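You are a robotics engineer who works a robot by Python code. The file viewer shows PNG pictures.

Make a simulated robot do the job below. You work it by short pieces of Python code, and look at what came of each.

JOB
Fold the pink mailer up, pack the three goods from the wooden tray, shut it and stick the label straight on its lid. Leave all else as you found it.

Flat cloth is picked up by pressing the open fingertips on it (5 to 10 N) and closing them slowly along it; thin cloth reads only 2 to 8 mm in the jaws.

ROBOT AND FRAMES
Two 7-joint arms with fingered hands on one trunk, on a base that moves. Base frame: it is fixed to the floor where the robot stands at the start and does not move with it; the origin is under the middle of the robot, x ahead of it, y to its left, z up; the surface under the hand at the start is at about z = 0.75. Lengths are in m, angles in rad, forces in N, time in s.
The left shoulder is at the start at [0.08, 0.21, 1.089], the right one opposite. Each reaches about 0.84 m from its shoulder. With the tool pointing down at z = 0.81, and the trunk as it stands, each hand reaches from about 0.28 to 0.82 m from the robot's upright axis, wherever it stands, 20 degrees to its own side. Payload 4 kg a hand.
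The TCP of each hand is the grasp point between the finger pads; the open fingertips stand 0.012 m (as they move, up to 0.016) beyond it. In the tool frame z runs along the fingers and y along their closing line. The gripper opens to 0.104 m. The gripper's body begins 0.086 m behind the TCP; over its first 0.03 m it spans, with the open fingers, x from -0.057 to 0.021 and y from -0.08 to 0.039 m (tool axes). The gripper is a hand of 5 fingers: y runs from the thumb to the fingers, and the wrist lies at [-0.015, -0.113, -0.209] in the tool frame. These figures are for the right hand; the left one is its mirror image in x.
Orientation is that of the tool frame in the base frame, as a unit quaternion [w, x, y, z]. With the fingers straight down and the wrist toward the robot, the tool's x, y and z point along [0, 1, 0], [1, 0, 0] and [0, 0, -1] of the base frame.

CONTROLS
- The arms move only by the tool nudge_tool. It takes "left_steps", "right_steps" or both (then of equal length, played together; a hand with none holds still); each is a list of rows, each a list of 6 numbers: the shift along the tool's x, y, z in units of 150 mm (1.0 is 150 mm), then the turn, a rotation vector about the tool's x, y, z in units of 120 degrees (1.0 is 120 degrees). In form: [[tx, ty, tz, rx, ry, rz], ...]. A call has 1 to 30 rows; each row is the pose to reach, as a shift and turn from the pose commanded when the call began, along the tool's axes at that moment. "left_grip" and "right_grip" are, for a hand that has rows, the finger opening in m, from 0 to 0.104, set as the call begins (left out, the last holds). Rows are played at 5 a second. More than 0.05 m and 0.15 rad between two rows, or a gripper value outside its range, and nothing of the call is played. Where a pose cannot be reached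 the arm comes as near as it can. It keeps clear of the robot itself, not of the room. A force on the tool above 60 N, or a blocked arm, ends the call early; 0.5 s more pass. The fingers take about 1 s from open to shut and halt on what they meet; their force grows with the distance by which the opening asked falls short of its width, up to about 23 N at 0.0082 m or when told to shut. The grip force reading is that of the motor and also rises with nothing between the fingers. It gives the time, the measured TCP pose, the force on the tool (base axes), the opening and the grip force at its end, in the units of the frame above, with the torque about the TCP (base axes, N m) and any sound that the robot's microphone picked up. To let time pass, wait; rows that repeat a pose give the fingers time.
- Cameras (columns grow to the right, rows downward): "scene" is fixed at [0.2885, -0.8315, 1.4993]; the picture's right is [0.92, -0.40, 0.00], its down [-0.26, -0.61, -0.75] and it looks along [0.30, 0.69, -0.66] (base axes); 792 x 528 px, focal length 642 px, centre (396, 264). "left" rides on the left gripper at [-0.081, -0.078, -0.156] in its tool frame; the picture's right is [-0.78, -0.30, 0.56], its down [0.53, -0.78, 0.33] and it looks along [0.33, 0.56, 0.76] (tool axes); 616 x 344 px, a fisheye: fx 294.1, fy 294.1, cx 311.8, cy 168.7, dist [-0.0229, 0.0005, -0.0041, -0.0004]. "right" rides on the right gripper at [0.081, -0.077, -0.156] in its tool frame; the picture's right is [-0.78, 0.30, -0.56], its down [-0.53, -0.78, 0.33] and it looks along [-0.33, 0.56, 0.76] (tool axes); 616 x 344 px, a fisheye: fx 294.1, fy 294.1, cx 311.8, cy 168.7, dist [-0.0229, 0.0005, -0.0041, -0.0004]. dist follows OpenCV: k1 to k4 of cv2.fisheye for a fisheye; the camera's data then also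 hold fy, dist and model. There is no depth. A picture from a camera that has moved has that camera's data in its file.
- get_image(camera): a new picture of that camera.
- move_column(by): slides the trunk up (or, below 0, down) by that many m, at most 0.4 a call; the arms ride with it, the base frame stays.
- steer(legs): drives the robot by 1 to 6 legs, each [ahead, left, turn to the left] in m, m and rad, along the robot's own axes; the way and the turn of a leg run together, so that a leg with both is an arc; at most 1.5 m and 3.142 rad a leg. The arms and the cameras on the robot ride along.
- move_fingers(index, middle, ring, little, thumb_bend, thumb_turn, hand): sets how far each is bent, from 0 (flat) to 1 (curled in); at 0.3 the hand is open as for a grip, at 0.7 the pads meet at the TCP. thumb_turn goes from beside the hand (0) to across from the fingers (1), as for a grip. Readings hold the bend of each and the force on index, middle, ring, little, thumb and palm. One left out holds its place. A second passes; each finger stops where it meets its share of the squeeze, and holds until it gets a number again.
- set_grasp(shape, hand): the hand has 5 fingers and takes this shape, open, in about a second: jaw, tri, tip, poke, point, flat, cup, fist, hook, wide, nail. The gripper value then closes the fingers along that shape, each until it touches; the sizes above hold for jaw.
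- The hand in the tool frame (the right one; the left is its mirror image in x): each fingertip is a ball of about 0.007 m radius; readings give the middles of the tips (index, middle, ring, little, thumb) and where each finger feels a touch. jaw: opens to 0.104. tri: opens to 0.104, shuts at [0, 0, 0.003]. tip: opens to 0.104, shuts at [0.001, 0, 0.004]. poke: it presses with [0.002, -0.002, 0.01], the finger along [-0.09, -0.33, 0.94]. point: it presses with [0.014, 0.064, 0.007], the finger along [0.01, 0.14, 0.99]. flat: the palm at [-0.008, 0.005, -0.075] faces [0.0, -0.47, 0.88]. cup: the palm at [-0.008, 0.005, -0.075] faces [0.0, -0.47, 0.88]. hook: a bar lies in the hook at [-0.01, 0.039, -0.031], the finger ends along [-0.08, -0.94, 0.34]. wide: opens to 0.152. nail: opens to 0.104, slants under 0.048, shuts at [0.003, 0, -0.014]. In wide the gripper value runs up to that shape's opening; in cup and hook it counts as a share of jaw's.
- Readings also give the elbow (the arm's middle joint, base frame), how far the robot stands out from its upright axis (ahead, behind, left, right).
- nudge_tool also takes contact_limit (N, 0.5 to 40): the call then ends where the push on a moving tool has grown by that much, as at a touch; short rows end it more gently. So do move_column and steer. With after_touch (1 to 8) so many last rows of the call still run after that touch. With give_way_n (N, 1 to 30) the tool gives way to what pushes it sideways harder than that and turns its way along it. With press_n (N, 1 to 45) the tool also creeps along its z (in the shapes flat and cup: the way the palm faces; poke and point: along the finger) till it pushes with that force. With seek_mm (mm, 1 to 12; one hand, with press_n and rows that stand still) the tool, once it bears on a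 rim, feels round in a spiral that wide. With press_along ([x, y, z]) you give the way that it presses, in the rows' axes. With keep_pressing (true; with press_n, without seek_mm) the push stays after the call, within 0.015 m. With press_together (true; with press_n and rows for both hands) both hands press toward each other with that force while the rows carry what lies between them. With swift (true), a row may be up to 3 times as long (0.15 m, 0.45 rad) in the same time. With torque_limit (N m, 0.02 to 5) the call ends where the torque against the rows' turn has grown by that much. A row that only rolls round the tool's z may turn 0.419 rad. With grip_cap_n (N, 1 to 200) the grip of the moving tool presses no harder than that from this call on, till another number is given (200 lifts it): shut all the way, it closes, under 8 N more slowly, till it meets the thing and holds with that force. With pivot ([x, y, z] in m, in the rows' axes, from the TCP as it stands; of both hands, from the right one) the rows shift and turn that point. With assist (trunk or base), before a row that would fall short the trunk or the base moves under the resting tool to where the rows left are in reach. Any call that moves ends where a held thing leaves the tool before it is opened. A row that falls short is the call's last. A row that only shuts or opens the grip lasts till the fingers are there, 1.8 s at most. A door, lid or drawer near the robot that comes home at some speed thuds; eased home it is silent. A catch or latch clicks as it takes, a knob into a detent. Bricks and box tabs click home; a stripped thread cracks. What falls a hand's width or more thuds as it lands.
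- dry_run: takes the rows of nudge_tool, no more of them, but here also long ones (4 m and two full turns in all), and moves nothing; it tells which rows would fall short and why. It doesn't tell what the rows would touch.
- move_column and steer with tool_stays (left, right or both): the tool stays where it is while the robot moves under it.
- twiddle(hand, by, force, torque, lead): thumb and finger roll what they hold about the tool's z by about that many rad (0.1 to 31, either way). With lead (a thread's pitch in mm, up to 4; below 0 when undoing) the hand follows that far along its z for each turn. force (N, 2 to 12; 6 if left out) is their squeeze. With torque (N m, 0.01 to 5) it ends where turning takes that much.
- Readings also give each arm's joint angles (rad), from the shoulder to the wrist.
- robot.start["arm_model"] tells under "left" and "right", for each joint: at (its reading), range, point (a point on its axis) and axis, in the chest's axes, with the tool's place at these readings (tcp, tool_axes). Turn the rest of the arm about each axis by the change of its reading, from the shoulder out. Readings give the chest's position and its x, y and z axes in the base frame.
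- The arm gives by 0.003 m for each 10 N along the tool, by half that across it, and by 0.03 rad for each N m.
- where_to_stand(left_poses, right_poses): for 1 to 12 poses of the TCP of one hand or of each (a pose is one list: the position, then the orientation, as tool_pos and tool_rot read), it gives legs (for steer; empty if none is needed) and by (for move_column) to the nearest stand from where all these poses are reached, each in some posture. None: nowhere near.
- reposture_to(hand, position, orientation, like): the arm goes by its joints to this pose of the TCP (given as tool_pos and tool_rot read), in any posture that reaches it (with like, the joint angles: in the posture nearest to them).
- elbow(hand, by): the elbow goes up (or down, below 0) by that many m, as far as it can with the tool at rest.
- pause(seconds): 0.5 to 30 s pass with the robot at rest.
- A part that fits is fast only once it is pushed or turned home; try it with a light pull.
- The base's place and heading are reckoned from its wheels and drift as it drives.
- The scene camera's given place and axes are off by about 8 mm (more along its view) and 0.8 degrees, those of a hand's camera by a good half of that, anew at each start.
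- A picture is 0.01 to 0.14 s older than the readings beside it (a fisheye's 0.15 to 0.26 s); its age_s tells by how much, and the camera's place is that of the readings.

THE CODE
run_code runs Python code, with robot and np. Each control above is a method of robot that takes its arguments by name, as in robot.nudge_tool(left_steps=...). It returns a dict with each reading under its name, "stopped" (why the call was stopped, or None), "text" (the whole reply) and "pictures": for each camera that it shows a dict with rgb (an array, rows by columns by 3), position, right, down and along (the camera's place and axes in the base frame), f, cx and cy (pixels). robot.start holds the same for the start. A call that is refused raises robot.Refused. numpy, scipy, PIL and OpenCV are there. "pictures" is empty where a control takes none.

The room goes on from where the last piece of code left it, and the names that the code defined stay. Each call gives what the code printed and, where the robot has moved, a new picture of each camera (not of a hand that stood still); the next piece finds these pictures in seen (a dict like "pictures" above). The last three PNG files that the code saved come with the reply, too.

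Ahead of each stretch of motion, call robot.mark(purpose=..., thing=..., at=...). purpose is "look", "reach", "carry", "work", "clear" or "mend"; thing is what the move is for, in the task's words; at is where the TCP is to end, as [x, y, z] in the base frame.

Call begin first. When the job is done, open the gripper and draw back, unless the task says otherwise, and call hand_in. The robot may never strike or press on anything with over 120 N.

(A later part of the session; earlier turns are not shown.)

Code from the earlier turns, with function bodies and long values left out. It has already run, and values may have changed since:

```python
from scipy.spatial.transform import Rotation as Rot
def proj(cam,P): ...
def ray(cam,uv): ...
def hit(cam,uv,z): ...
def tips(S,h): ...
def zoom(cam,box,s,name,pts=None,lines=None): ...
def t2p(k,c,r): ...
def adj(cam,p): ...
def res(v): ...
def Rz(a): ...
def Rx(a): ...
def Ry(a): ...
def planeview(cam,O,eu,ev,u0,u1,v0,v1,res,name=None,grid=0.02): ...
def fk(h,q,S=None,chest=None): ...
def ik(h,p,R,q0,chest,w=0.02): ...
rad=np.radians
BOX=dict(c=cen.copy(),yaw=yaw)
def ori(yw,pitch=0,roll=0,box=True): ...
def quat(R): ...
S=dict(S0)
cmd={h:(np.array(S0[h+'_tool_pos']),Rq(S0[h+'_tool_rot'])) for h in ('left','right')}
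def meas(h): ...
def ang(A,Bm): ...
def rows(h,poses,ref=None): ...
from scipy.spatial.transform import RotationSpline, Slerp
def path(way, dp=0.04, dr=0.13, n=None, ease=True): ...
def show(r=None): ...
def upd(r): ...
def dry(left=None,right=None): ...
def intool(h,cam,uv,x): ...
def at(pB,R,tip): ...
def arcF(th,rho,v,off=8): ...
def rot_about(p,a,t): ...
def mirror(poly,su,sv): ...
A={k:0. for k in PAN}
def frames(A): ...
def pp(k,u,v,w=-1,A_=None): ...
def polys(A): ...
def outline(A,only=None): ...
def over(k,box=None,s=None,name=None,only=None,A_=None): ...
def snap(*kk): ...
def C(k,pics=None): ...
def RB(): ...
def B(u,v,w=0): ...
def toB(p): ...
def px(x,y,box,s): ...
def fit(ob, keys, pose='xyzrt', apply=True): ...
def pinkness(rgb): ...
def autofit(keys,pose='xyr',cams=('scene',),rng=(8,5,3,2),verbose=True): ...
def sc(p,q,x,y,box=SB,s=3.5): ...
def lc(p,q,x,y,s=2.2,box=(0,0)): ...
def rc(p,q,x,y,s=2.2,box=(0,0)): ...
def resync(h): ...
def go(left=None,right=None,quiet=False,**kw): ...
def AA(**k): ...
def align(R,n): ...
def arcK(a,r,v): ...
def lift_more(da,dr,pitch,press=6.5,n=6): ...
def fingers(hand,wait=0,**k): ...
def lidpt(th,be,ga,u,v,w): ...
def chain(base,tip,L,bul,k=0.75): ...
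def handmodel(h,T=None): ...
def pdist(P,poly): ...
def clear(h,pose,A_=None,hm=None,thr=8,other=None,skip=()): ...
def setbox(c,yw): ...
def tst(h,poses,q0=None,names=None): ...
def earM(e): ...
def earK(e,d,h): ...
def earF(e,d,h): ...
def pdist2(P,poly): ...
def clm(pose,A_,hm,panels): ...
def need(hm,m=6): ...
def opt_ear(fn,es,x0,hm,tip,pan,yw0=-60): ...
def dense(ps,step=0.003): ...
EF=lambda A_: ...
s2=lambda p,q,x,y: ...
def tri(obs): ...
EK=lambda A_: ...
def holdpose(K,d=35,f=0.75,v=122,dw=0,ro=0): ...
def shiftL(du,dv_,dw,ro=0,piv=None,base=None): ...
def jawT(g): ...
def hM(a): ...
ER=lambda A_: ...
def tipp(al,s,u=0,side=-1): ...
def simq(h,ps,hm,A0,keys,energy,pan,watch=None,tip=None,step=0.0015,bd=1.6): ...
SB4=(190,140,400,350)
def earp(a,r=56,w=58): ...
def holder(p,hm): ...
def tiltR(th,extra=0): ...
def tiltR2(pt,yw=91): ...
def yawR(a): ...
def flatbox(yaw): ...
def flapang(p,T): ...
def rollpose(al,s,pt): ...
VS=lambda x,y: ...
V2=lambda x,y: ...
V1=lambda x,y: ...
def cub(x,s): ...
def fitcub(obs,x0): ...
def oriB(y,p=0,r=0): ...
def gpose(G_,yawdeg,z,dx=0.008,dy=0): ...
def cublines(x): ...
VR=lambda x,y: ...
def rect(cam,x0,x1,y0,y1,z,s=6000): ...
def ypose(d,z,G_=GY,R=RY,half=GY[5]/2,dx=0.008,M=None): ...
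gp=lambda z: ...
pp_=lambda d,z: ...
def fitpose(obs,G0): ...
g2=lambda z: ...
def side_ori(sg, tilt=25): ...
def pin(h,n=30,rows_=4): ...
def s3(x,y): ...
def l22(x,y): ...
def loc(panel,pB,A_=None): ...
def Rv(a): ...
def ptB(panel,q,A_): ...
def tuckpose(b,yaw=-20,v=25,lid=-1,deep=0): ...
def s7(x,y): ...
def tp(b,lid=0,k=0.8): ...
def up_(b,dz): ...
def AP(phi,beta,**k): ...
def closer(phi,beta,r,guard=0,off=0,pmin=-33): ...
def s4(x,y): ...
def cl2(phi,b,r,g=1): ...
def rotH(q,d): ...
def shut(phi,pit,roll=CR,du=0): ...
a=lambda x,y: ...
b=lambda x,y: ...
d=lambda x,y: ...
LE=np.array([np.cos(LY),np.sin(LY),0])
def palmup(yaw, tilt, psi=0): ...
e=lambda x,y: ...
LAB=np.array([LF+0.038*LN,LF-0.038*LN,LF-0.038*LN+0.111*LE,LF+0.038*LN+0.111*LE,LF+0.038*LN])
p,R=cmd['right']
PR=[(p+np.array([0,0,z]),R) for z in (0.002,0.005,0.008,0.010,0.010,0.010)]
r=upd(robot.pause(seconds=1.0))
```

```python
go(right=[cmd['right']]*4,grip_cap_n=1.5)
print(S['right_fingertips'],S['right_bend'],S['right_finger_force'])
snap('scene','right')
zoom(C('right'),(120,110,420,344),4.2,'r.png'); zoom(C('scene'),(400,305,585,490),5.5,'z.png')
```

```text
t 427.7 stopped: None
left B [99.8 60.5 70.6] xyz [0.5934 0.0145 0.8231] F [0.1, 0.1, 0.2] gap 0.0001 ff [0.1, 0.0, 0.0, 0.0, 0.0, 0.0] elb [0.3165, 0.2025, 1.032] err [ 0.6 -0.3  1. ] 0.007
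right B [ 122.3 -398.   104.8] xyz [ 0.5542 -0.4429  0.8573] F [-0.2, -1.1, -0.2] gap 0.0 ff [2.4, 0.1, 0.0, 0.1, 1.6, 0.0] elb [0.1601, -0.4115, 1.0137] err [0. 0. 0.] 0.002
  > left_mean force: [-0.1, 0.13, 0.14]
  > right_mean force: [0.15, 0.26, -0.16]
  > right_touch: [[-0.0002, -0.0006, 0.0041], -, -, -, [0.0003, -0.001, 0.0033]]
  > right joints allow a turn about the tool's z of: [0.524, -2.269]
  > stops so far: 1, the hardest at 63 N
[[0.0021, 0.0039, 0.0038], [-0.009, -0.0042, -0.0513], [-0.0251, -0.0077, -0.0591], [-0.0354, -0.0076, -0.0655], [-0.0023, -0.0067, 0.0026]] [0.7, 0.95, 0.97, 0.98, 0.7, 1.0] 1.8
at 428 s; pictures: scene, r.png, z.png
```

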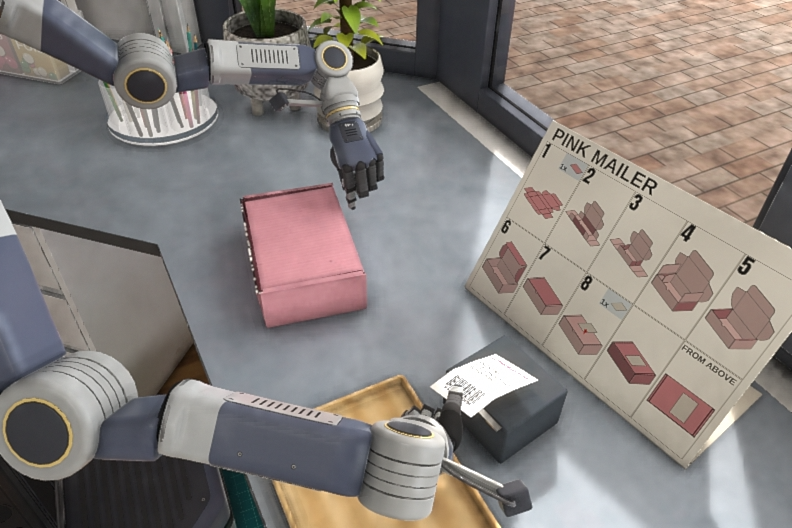

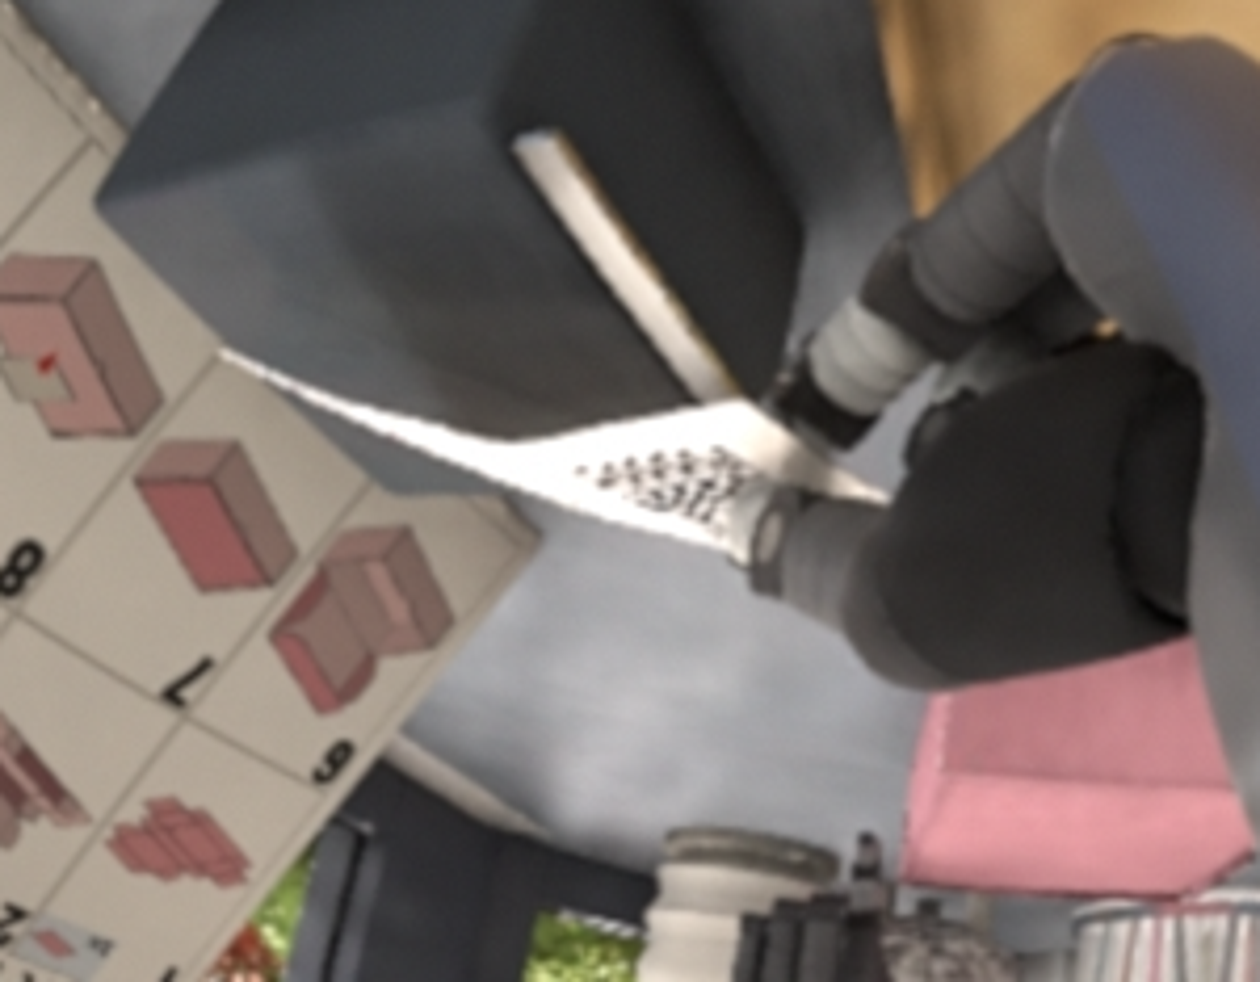

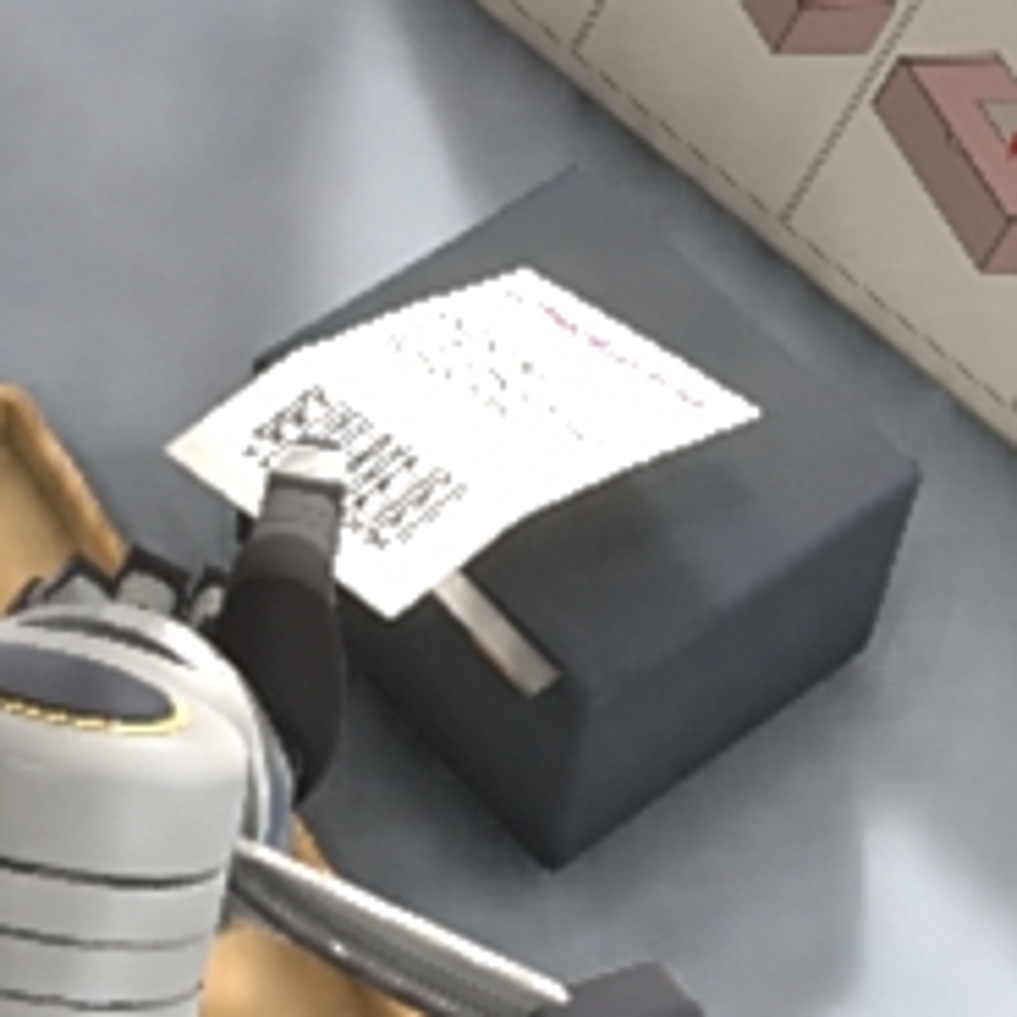

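```python
cS=C('scene'); cR=C('right')
sz=lambda x,y:(cS,px(x,y,(400,305),5.5)); rz=lambda x,y:(cR,px(x,y,(120,110),4.2))
p,R=meas('right'); T=np.array(S['right_fingertips']); pc=(T[0]+T[4])/2; nT=(T[4]-T[0])/np.linalg.norm(T[4]-T[0])
print('pinch',(p+R@pc).round(4),'normal',(R@nT).round(3))
nr=tri([sz(388,620),rz(742,400)]); fr=tri([sz(762,412),rz(220,352)]); kn=tri([sz(505,527),rz(515,441)]); print(nr,fr,kn,sep='\n')
for nm,o in (('nl',sz(163,452)),('nr',sz(388,620))):
    d=np.array(ray(cS,o[1])).reshape(-1)[-3:]; o0=cS['position']; n=R@nT
    X=o0+d*((p+R@pc-o0)@n)/(d@n); print(nm,X.round(4))
print(hit(cS,sz(523,266)[1],0.826),hit(cS,sz(762,412)[1],0.84))
```

```text
pinch [ 0.5566 -0.4405  0.8582] normal [-0.185  0.23   0.955]
(array([ 0.55210949, -0.4772825 ,  0.86445448]), [np.float64(1.1), np.float64(2.4)])
(array([ 0.67042111, -0.44788422,  0.84146449]), [np.float64(0.7), np.float64(1.0)])
(array([ 0.58709496, -0.4678175 ,  0.86732765]), [np.float64(0.1), np.float64(0.2)])
nl [ 0.5358 -0.407   0.8461]
nr [ 0.5527 -0.4783  0.8666]
[ 0.65028711 -0.37812885  0.826     ] [ 0.67190341 -0.44762539  0.84      ]
at 428 s; pictures: none, as the robot has not moved
```

```python
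def s5(x,y): return px(x,y,SB4,5)
ob=[('scene','oR',(-80.5,-123,-2),s5(391,940)),('scene','oR',(80.5,-123,-2),s5(884,840)),('scene','oR',(80.5,-199,-2),s5(881,668)),('scene','oR',(-80.5,-199,-2),s5(358,767)),
    ('scene','oL',(80.5,199,-2),s5(714,216)),('scene','oL',(-80.5,199,-2),s5(266,283))]
zoom(cS,(230,170,380,330),6.5,'z.png')
l=np.array([-0.0169,0.0713,-0.0205]); l/=np.linalg.norm(l); n=R@nT; n-=l*(n@l); n/=np.linalg.norm(n); e=np.cross(l,n)
ML=R.T@np.c_[e,l,n]   # label frame in the tool frame
NEAR=R.T@((np.array([0.5358,-0.407,0.8461])+np.array([0.5527,-0.4783,0.8666]))/2-p)
print(ML.round(3),NEAR.round(4),ML.T@(pc-NEAR))
hmT=handmodel('right')
def place(u,w,tau,roll=0,yaw=0,v=0): return at((u,v,w),Rz(BOX['yaw']+rad(yaw))@Ry(rad(tau))@Rx(rad(roll))@ML.T,NEAR)
for tau,rl in ((0,0),(8,0),(0,-7),(8,-7)):
    q=place(-50,105,tau,rl); print(tau,rl,clear('right',q,A,hmT,thr=12))
    up=(p+np.array([-0.005,0.02,0.05]),R); hv=place(-45,140,tau,rl); md=((up[0]+hv[0])/2+[0,0,0.01],Slerp([0,1],Rot.from_matrix(np.array([R,hv[1]])))(0.5).as_matrix())
    seq=[up,md,hv,q,(q[0]+RB()@np.array([-0.025,-0.03,0.015]),q[1])]
    dry(None,seq); tst('right',seq[1:])
```

```text
[[ 0.471 -0.795 -0.382]
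 [-0.29   0.269 -0.918]
 [ 0.833  0.543 -0.104]] [-0.007   0.0026 -0.0066] [ 1.26003174e-02 -1.25861027e-03  2.00378689e-06]
0 0 idx0/F:-1 idx0/lid:2 idx0/tuck:2 idx1/lid:4 mid0/F:4 mid0/lid:6 mid0/tuck:6 idx1/tuck:8 mid1/F:11 idx2/lid:12 mid1/lid:12 mid1/tuck:12
every row is in reach
right fingertips at the last pose, as now bent (base frame): [[0.421, -0.054, 0.868], [0.37, -0.071, 0.885], [0.357, -0.061, 0.895], [0.348, -0.055, 0.9], [0.421, -0.055, 0.88]]
right 0 [ 0.5   -0.226  0.909] err 0.0000 0.000 [ 1.19  0.24 -0.83  1.76  0.92 -1.5   2.45] elb [ 0.09 -0.27  0.92] wr [ 0.35 -0.35  1.05]
right 1 [ 0.451 -0.03   0.892] err 0.0000 0.000 [ 0.96 -0.37 -1.02  1.98  0.32 -1.16  2.8 ] elb [-0.   -0.12  0.94] wr [ 0.29 -0.14  1.02]
right 2 [ 0.446 -0.029  0.857] err 0.0000 0.000 [ 0.92 -0.42 -0.92  1.9   0.37 -1.06  2.67] elb [-0.02 -0.11  0.95] wr [ 0.28 -0.14  0.99]
right 3 [ 0.417 -0.056  0.872] err 0.0000 0.000 [ 0.86 -0.52 -0.74  2.03  0.42 -1.16  2.55] elb [-0.04 -0.1   0.97] wr [ 0.25 -0.17  1.  ]
8 0 idx0/F:4 idx0/lid:5 idx0/tuck:5 idx1/lid:6 mid0/F:8 idx1/tuck:8 mid0/lid:11 mid0/tuck:11 idx2/lid:12
every row is in reach
right fingertips at the last pose, as now bent (base frame): [[0.42, -0.054, 0.867], [0.371, -0.071, 0.89], [0.361, -0.062, 0.902], [0.352, -0.055, 0.908], [0.422, -0.055, 0.878]]
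right 0 [ 0.5   -0.226  0.909] err 0.0000 0.000 [ 1.17  0.29 -0.85  1.75  0.93 -1.54  2.55] elb [ 0.09 -0.28  0.93] wr [ 0.36 -0.35  1.05]
right 1 [ 0.451 -0.03   0.89 ] err 0.0000 0.000 [ 1.13 -0.25 -1.24  1.98  0.32 -1.32  3.  ] elb [ 0.03 -0.14  0.93] wr [ 0.31 -0.14  1.04]
right 2 [ 0.446 -0.029  0.855] err 0.0000 0.000 [ 1.05 -0.35 -1.08  1.9   0.33 -1.23  2.85] elb [ 0.01 -0.12  0.94] wr [ 0.3  -0.14  1.01]
right 3 [ 0.417 -0.056  0.87 ] err 0.0000 0.000 [ 0.99 -0.45 -0.88  2.04  0.35 -1.34  2.72] elb [-0.01 -0.1   0.95] wr [ 0.27 -0.17  1.02]
0 -7 idx0/F:3 idx0/lid:4 idx0/tuck:5 mid0/F:5 idx1/lid:5 mid0/lid:7 mid0/tuck:7 idx1/tuck:9
every row is in reach
right fingertips at the last pose, as now bent (base frame): [[0.421, -0.055, 0.868], [0.37, -0.069, 0.888], [0.358, -0.059, 0.897], [0.348, -0.051, 0.901], [0.421, -0.054, 0.88]]
right 0 [ 0.5   -0.226  0.91 ] err 0.0000 0.000 [ 1.18  0.24 -0.84  1.79  0.86 -1.5   2.47] elb [ 0.09 -0.27  0.92] wr [ 0.35 -0.34  1.05]
right 1 [ 0.451 -0.03   0.892] err 0.0000 0.000 [ 0.95 -0.3  -1.13  2.    0.16 -1.2   2.94] elb [ 0.01 -0.14  0.94] wr [ 0.29 -0.12  1.04]
right 2 [ 0.446 -0.029  0.857] err 0.0000 0.000 [ 0.89 -0.38 -1.    1.92  0.18 -1.08  2.82] elb [-0.01 -0.13  0.94] wr [ 0.28 -0.12  1.  ]
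right 3 [ 0.417 -0.056  0.872] err 0.0000 0.000 [ 0.81 -0.49 -0.81  2.06  0.24 -1.16  2.67] elb [-0.04 -0.11  0.96] wr [ 0.25 -0.15  1.02]
8 -7 idx0/F:7 idx0/lid:7 idx0/tuck:8 idx1/lid:8 mid0/F:9 idx1/tuck:10 mid0/lid:11 mid0/tuck:11
every row is in reach
right fingertips at the last pose, as now bent (base frame): [[0.42, -0.055, 0.867], [0.372, -0.07, 0.893], [0.361, -0.059, 0.904], [0.353, -0.052, 0.909], [0.422, -0.054, 0.878]]
right 0 [ 0.5   -0.226  0.909] err 0.0000 0.000 [ 1.16  0.3  -0.86  1.78  0.87 -1.54  2.56] elb [ 0.09 -0.29  0.93] wr [ 0.36 -0.34  1.06]
right 1 [ 0.451 -0.03   0.891] err 0.0000 0.000 [ 1.31 -0.29 -1.46  1.98  0.16 -1.4   3.  ] elb [ 0.04 -0.13  0.93] wr [ 0.31 -0.13  1.06]
right 2 [ 0.446 -0.029  0.856] err 0.0000 0.000 [ 1.16 -0.36 -1.24  1.91  0.16 -1.29  2.88] elb [ 0.02 -0.12  0.94] wr [ 0.3  -0.13  1.02]
right 3 [ 0.417 -0.056  0.871] err 0.0000 0.000 [ 1.05 -0.46 -1.01  2.05  0.17 -1.37  2.75] elb [-0.01 -0.1   0.95] wr [ 0.28 -0.15  1.04]
at 428 s; pictures: scene, z.png
```

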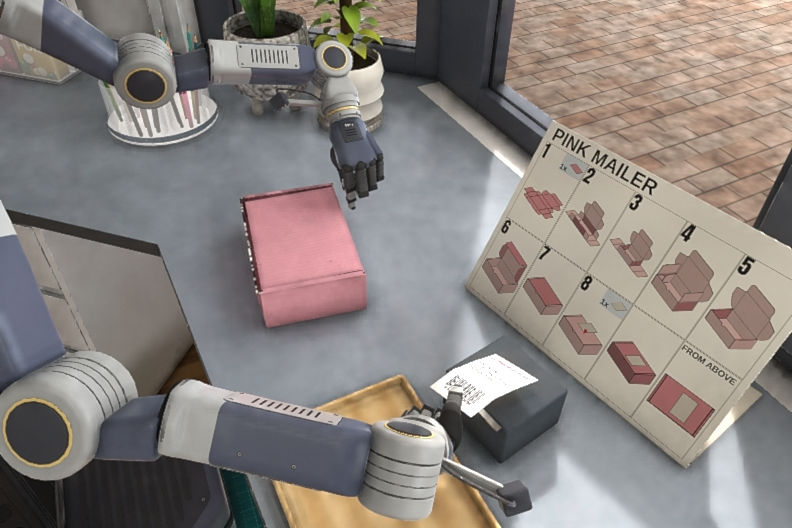

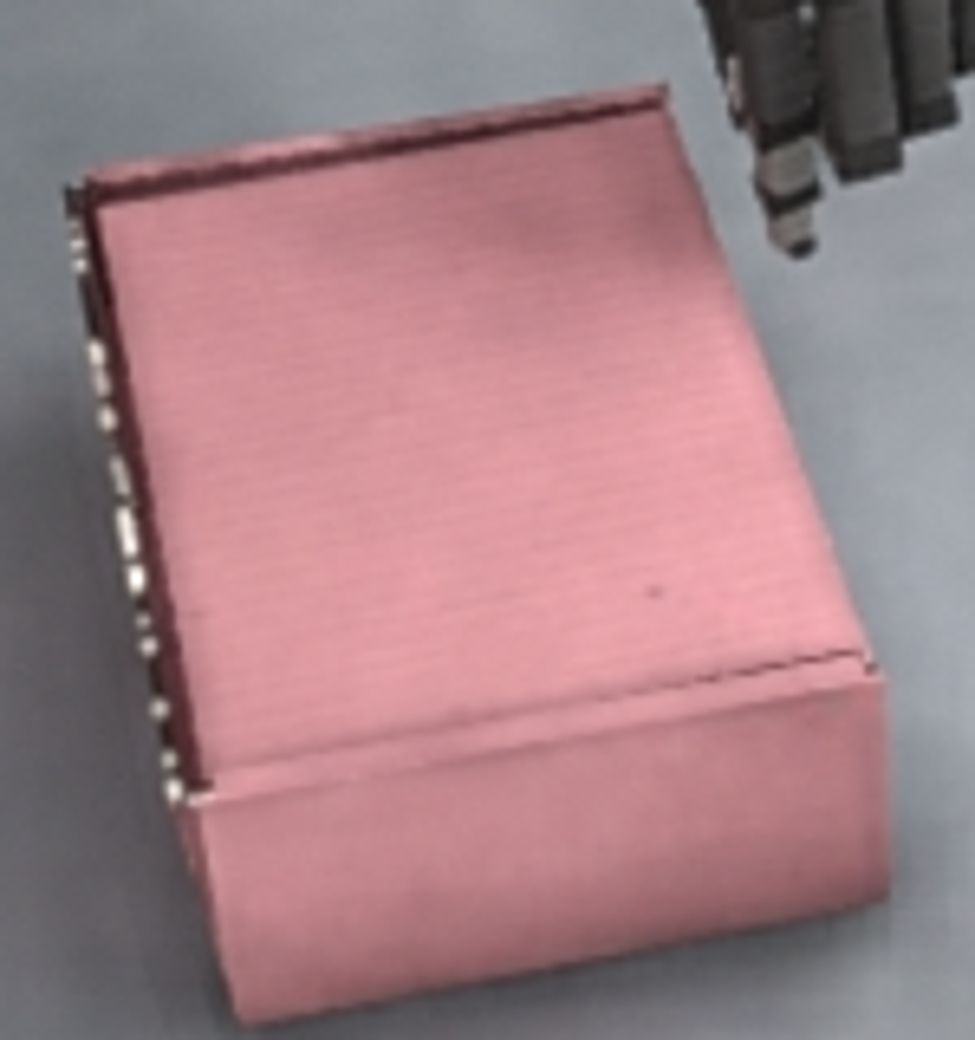

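```python
s6=lambda x,y:px(x,y,(230,170),6.5)
ob=[('scene','oR',(-80.5,-123,-2),s6(243,1025)),('scene','oR',(80.5,-123,-2),s6(888,898)),('scene','oR',(80.5,-199,-2),s6(886,676)),('scene','oR',(-80.5,-199,-2),s6(198,802)),
    ('scene','oL',(80.5,199,-2),s6(667,87)),('scene','oL',(-80.5,199,-2),s6(84,172)),('scene','lid',(307.5,112,-2),s6(97,210)),('scene','lid',(154.5,112,-2),s6(668,112)),('scene','lid',(154.5,-112,-2),s6(864,652))]
fit(ob,['K','lid'],pose='xyr')
print([ptB('lid',q,A).round(1) for q in ((154.5,0,-2),(307.5,0,-2))])
resync('right'); p,R=cmd['right']
hv=place(-47,146,5); sl=Slerp([0,1],Rot.from_matrix(np.array([R,hv[1]])))
W=[cmd['right'],(p+np.array([-0.004,0.012,0.032]),sl(0.1).as_matrix()),((p+hv[0])/2*[1,1,0]+[0,0,0.912],sl(0.6).as_matrix()),(hv[0]+RB()@np.array([0,-0.05,0.008]),sl(0.95).as_matrix()),hv]
PR=path(W,dp=0.026); print(len(PR))
robot.mark(purpose='carry',thing='label',at=[float(x) for x in place(-52,103,5)[0]])
go(right=PR)
print(S['right_fingertips'],S['right_finger_force'])
snap('scene','right','left')
zoom(C('scene'),SB4,5,'z.png'); zoom(C('right'),(0,0,616,344),2.2,'r.png'); zoom(C('left'),(0,0,616,344),2.2,'l.png')
```

```text
c [ 0.4844 -0.0326  0.7525] yaw -7.8 tilt [0. 0.] {'K': np.float64(91.7), 'lid': np.float64(90.1)} res [0.8 0.7 0.4 0.2 0.4 0.5 1.2 0.6 1.2]
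[array([76.8,  0. , 75.5]), array([-76.1,   0. ,  70.7])]
20
t 432.7 stopped: None
left B [101.4  63.   69.9] xyz [0.5934 0.016  0.8224] F [-1.1, 0.0, -0.1] gap 0.0001 ff [0.0, 0.0, 0.1, 0.1, 0.0, 0.1] elb [0.319, 0.2032, 1.0372] err [0.6 1.2 0.3] 0.004
right B [-36.2  -2.3 144.4] xyz [ 0.4482 -0.03    0.8969] F [0.8, -0.8, 0.8] gap 0.0 ff [1.7, 0.0, 0.0, 0.0, 1.6, 0.0] elb [0.0117, -0.0614, 0.9688] err [1.3 0.2 0.2] 0.003
  > right_touch: [[0.0003, -0.0013, 0.004], -, -, -, [-0.0001, -0.0009, 0.0032]]
  > right joints allow a turn about the tool's z of: [1.222, -0.349]
  > stops so far: 1, the hardest at 63 N
[[0.0021, 0.0039, 0.0038], [-0.009, -0.0042, -0.0513], [-0.0251, -0.0077, -0.0591], [-0.0354, -0.0076, -0.0655], [-0.0023, -0.0067, 0.0026]] 1.4
at 433 s; pictures: scene, right, z.png, r.png, l.png
```

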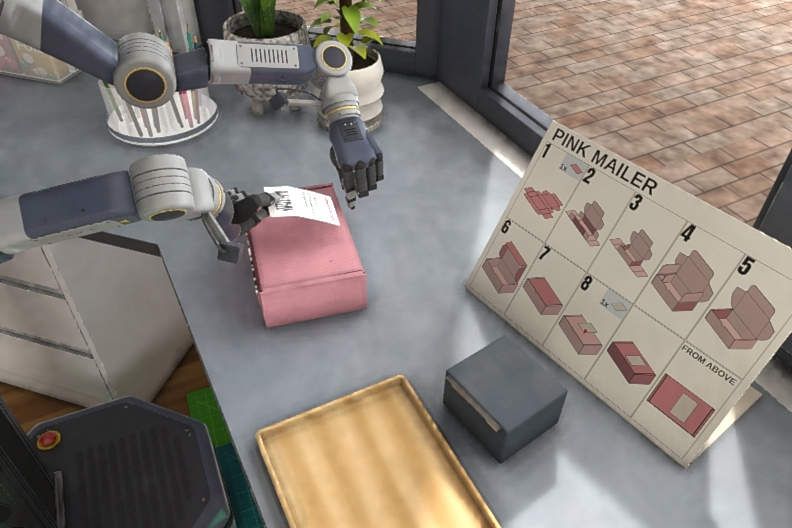

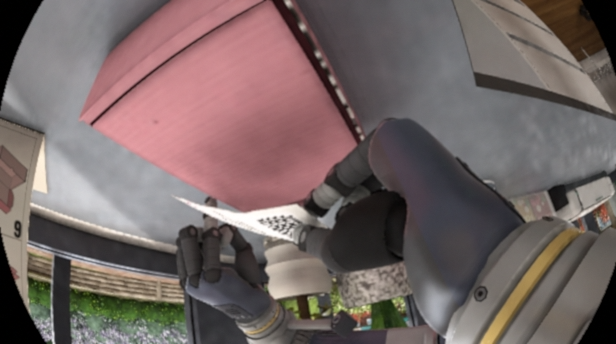

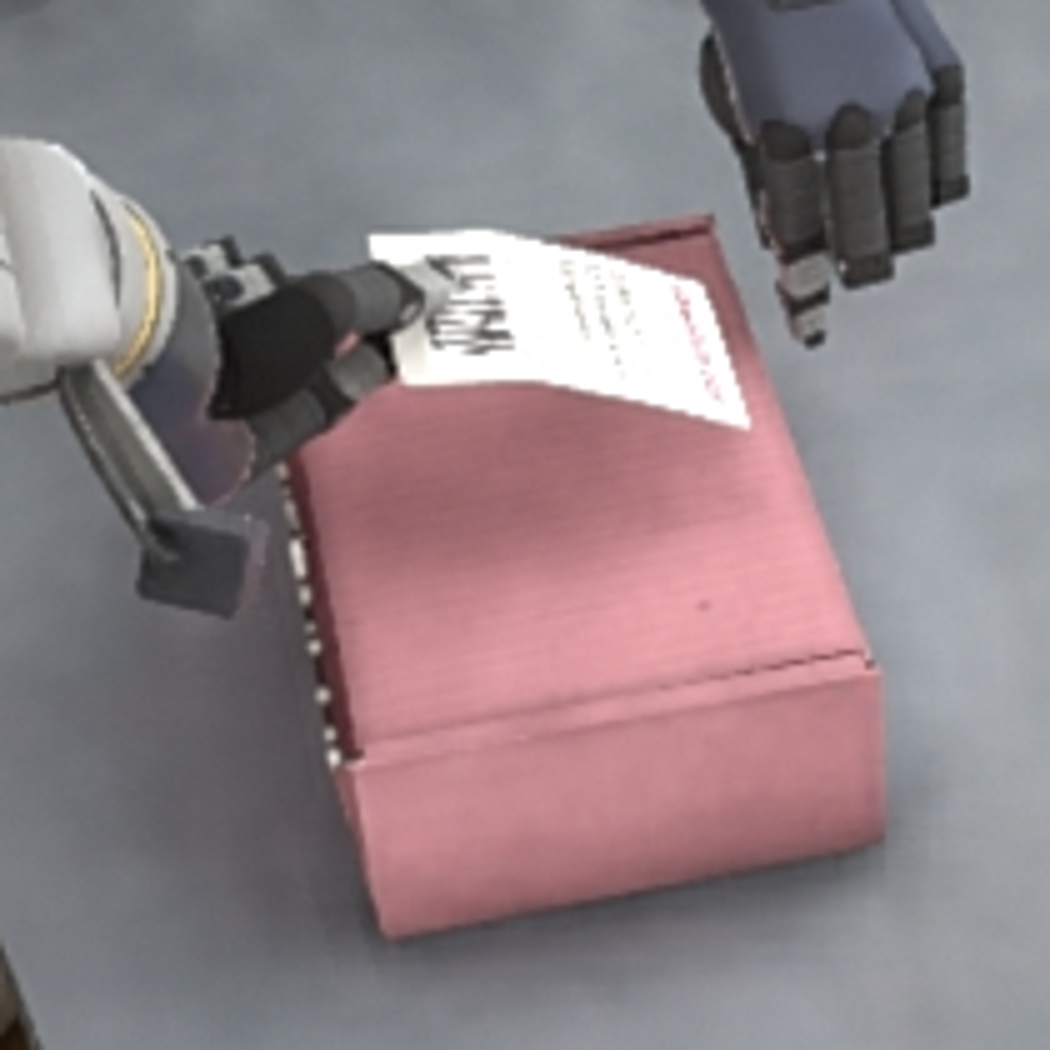

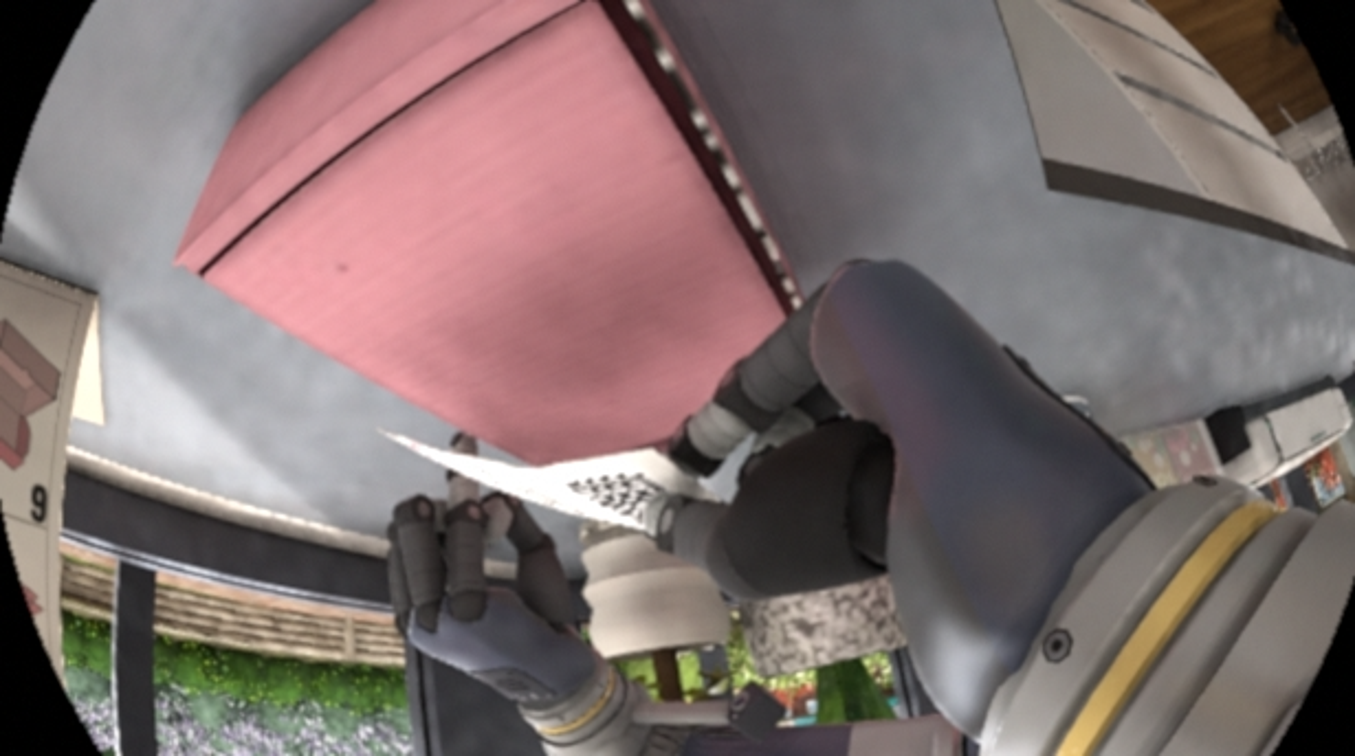

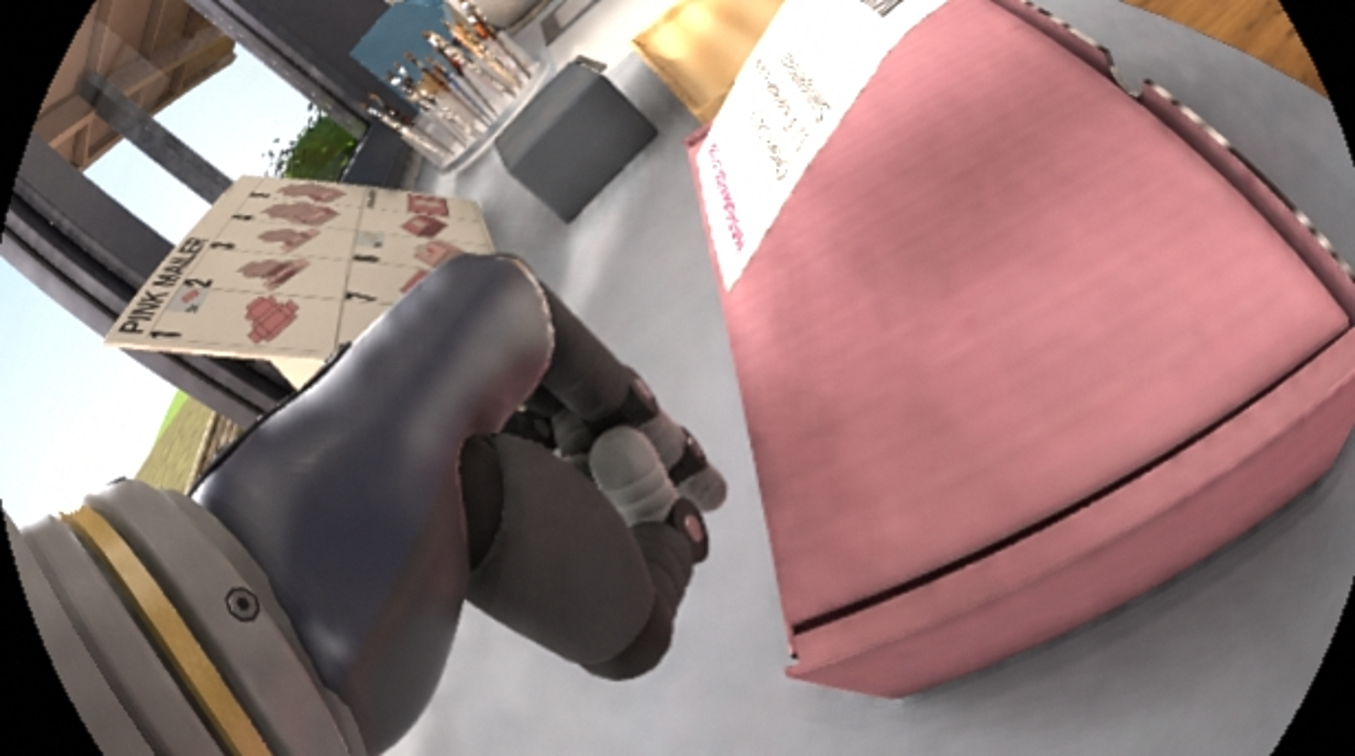

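```python
from scipy.optimize import least_squares
def labpts(x,Lw=76.,Ll=113.):
    # x: near-edge centre (u,v,w), yaw, tilt, roll, bend1, bend2 -> 4 x 2 corner points in B (left,right)
    M=Rz(rad(x[3]))@Ry(rad(x[4]))@Rx(rad(x[5])); c=np.array(x[:3],float); out=[]
    for b in (0,x[6],x[7],None):
        out.append([c+M[:,1]*Lw/2,c-M[:,1]*Lw/2])
        if b is None: break
        M=M@Ry(rad(b)); c=c+M[:,0]*Ll/3
    return np.array(out)
def labfit(ob,x0,prior=None):
    cams={k:C(k) for k in set(o[0] for o in ob)}
    def f(x):
        P=labpts(x,x[8],x[9]); r=[]
        for k,i,j,uv in ob: r+=list(proj(cams[k],B(*P[i,j]))-uv)
        return np.r_[r,(x-x0)*np.array([.01]*8+[0.5,0.5])]
    s=least_squares(f,x0,loss='soft_l1'); x=s.x
    print('near',x[:3].round(1),'yaw/tilt/roll',x[3:6].round(1),'bends',x[6:8].round(1),'size',x[8:].round(1),'res',np.linalg.norm(f(x)[:2*len(ob)].reshape(-1,2),axis=1).round(1))
    print(labpts(x,x[8],x[9])[[0,3]].round(1).tolist()); return x
def lablines(x):
    P=labpts(x,x[8],x[9]); return [[B(*q) for q in list(P[:,0])+list(P[::-1,1])+[P[0,0]]]]
ob=[('scene',0,0,s4(368,235)),('scene',0,1,s4(403,386)),('scene',3,1,s4(750,429)),('scene',3,0,s4(700,280)),('scene',1,0,s4(492,230)),('scene',1,1,s4(533,379)),
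    ('left',3,0,l22(730,291)),('left',3,1,l22(693,157)),('left',1,0,l22(912,28)),('right',3,1,l22(380,430)),('right',0,1,l22(660,449)),('right',1,1,l22(538,466))]
XL=labfit(ob,np.array([-46,0,146,0,5,0,20,5,76,113.]))
zoom(C('scene'),(250,170,360,240),10,'z.png',lines=lablines(XL)); zoom(C('left'),(280,0,616,344),3,'l.png',lines=lablines(XL)+outline(A,['lid'])); zoom(C('right'),(60,0,400,280),3.5,'r.png',lines=lablines(XL)+outline(A,['lid']))
```

```text
near [-5.020e+01 -1.000e-01  1.469e+02] yaw/tilt/roll [0.4 9.3 3.3] bends [15.4  0. ] size [ 76.7 116. ] res [2.6 3.  0.9 0.8 3.1 3.6 0.4 4.  2.1 2.  0.3 1.2]
[[[-50.2, 38.2, 149.1], [-50.3, -38.4, 144.7]], [[58.2, 40.1, 110.5], [58.1, -36.4, 106.1]]]
at 433 s; pictures: z.png, l.png, r.png
```

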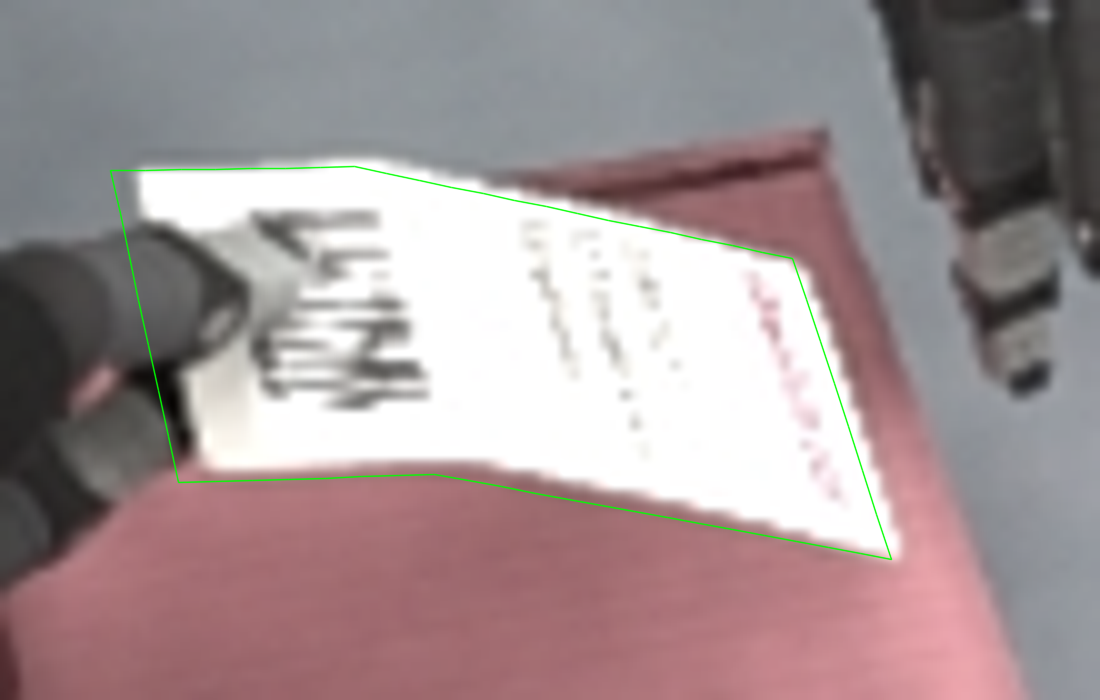

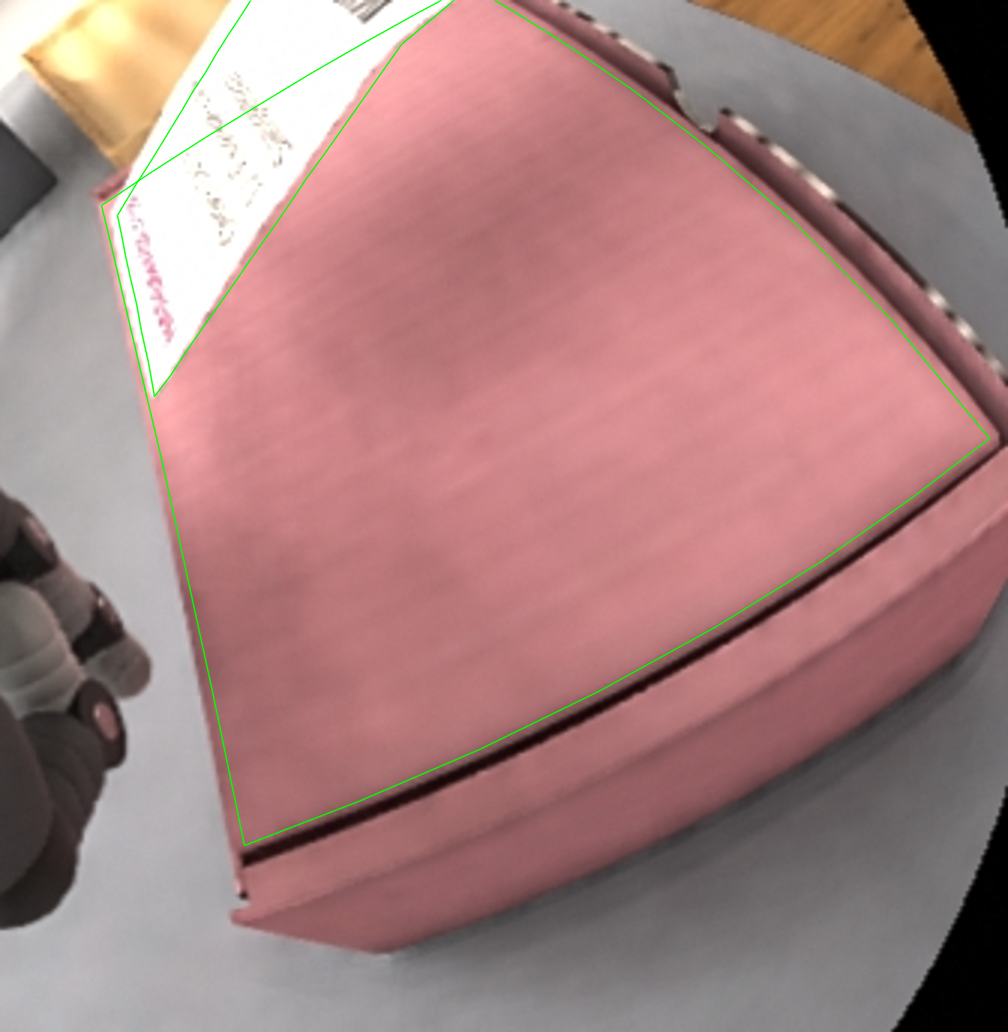

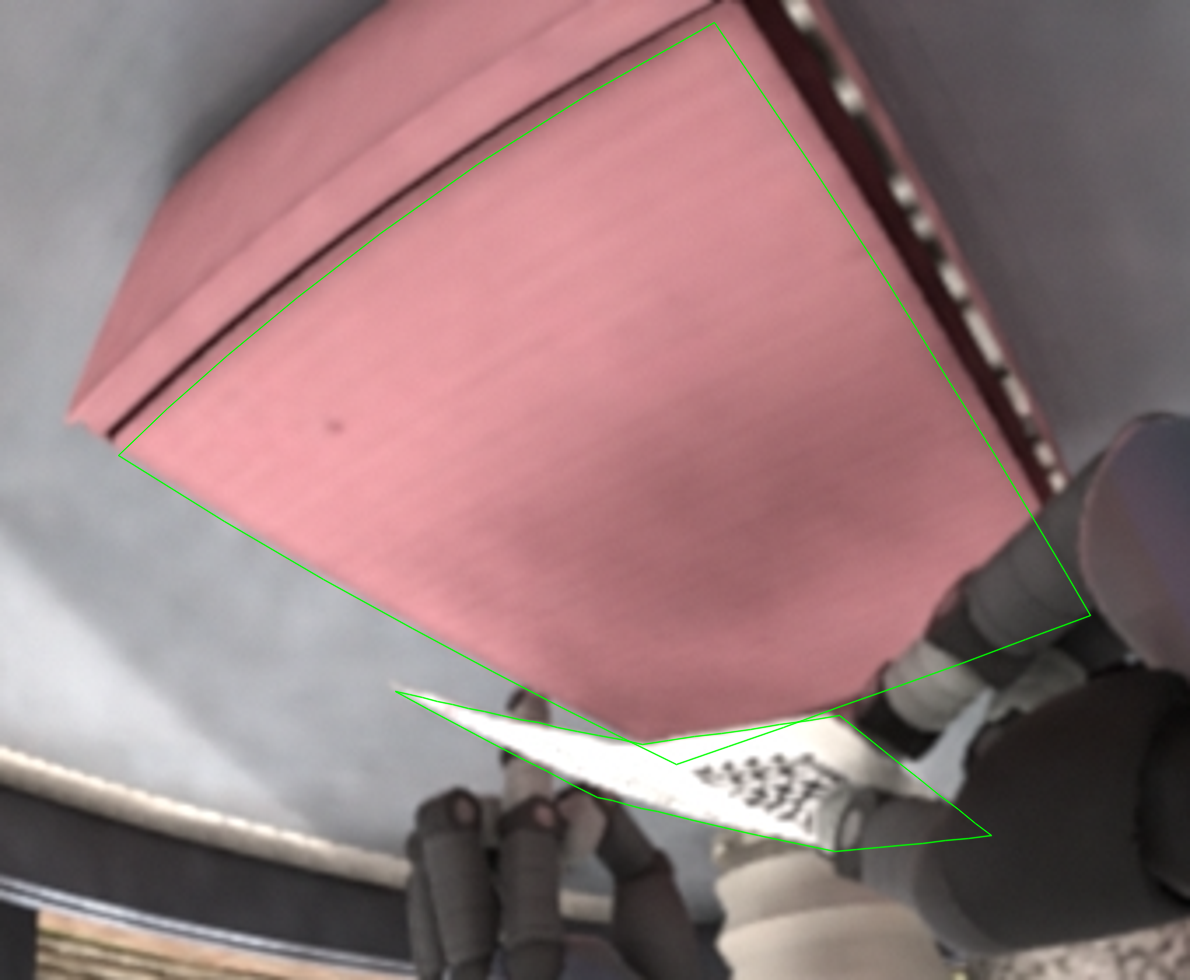

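```python
s10=lambda x,y:px(x,y,(250,170),10); l3=lambda x,y:px(x,y,(280,0),3)
ob=[('scene',0,0,s10(138,169)),('scene',0,1,s10(206,470)),('scene',3,1,s10(899,556)),('scene',3,0,s10(803,262)),('scene',1,0,s10(388,159)),('scene',1,1,s10(467,461)),
    ('left',3,0,l3(155,395)),('left',3,1,l3(104,212)),('left',1,0,l3(402,39))]
XL=labfit(ob,np.array([-46,0,146,0,5,0,20,5,76,113.]))
p,R=meas('right'); print(toB(p+R@NEAR),toB(p+R@pc))
zoom(C('scene'),(250,170,360,240),10,'z.png',lines=lablines(XL)); zoom(C('left'),(280,0,616,344),3,'l.png',lines=lablines(XL)+outline(A,['lid']))
```

```text
near [-47.2  -2.6 149.6] yaw/tilt/roll [ 1.9 10.8  1.5] bends [14.6  0.1] size [ 77.3 114.4] res [1.6 0.1 1.  1.4 2.8 1.  0.2 0.2 4. ]
[[[-48.4, 36.0, 150.6], [-46.1, -41.3, 148.5]], [[57.9, 40.1, 110.6], [60.1, -37.1, 108.6]]]
[-45.69406609   0.39790771 146.23848239] [-33.14238619  -0.85554247 145.12659411]
at 433 s; pictures: z.png, l.png
```

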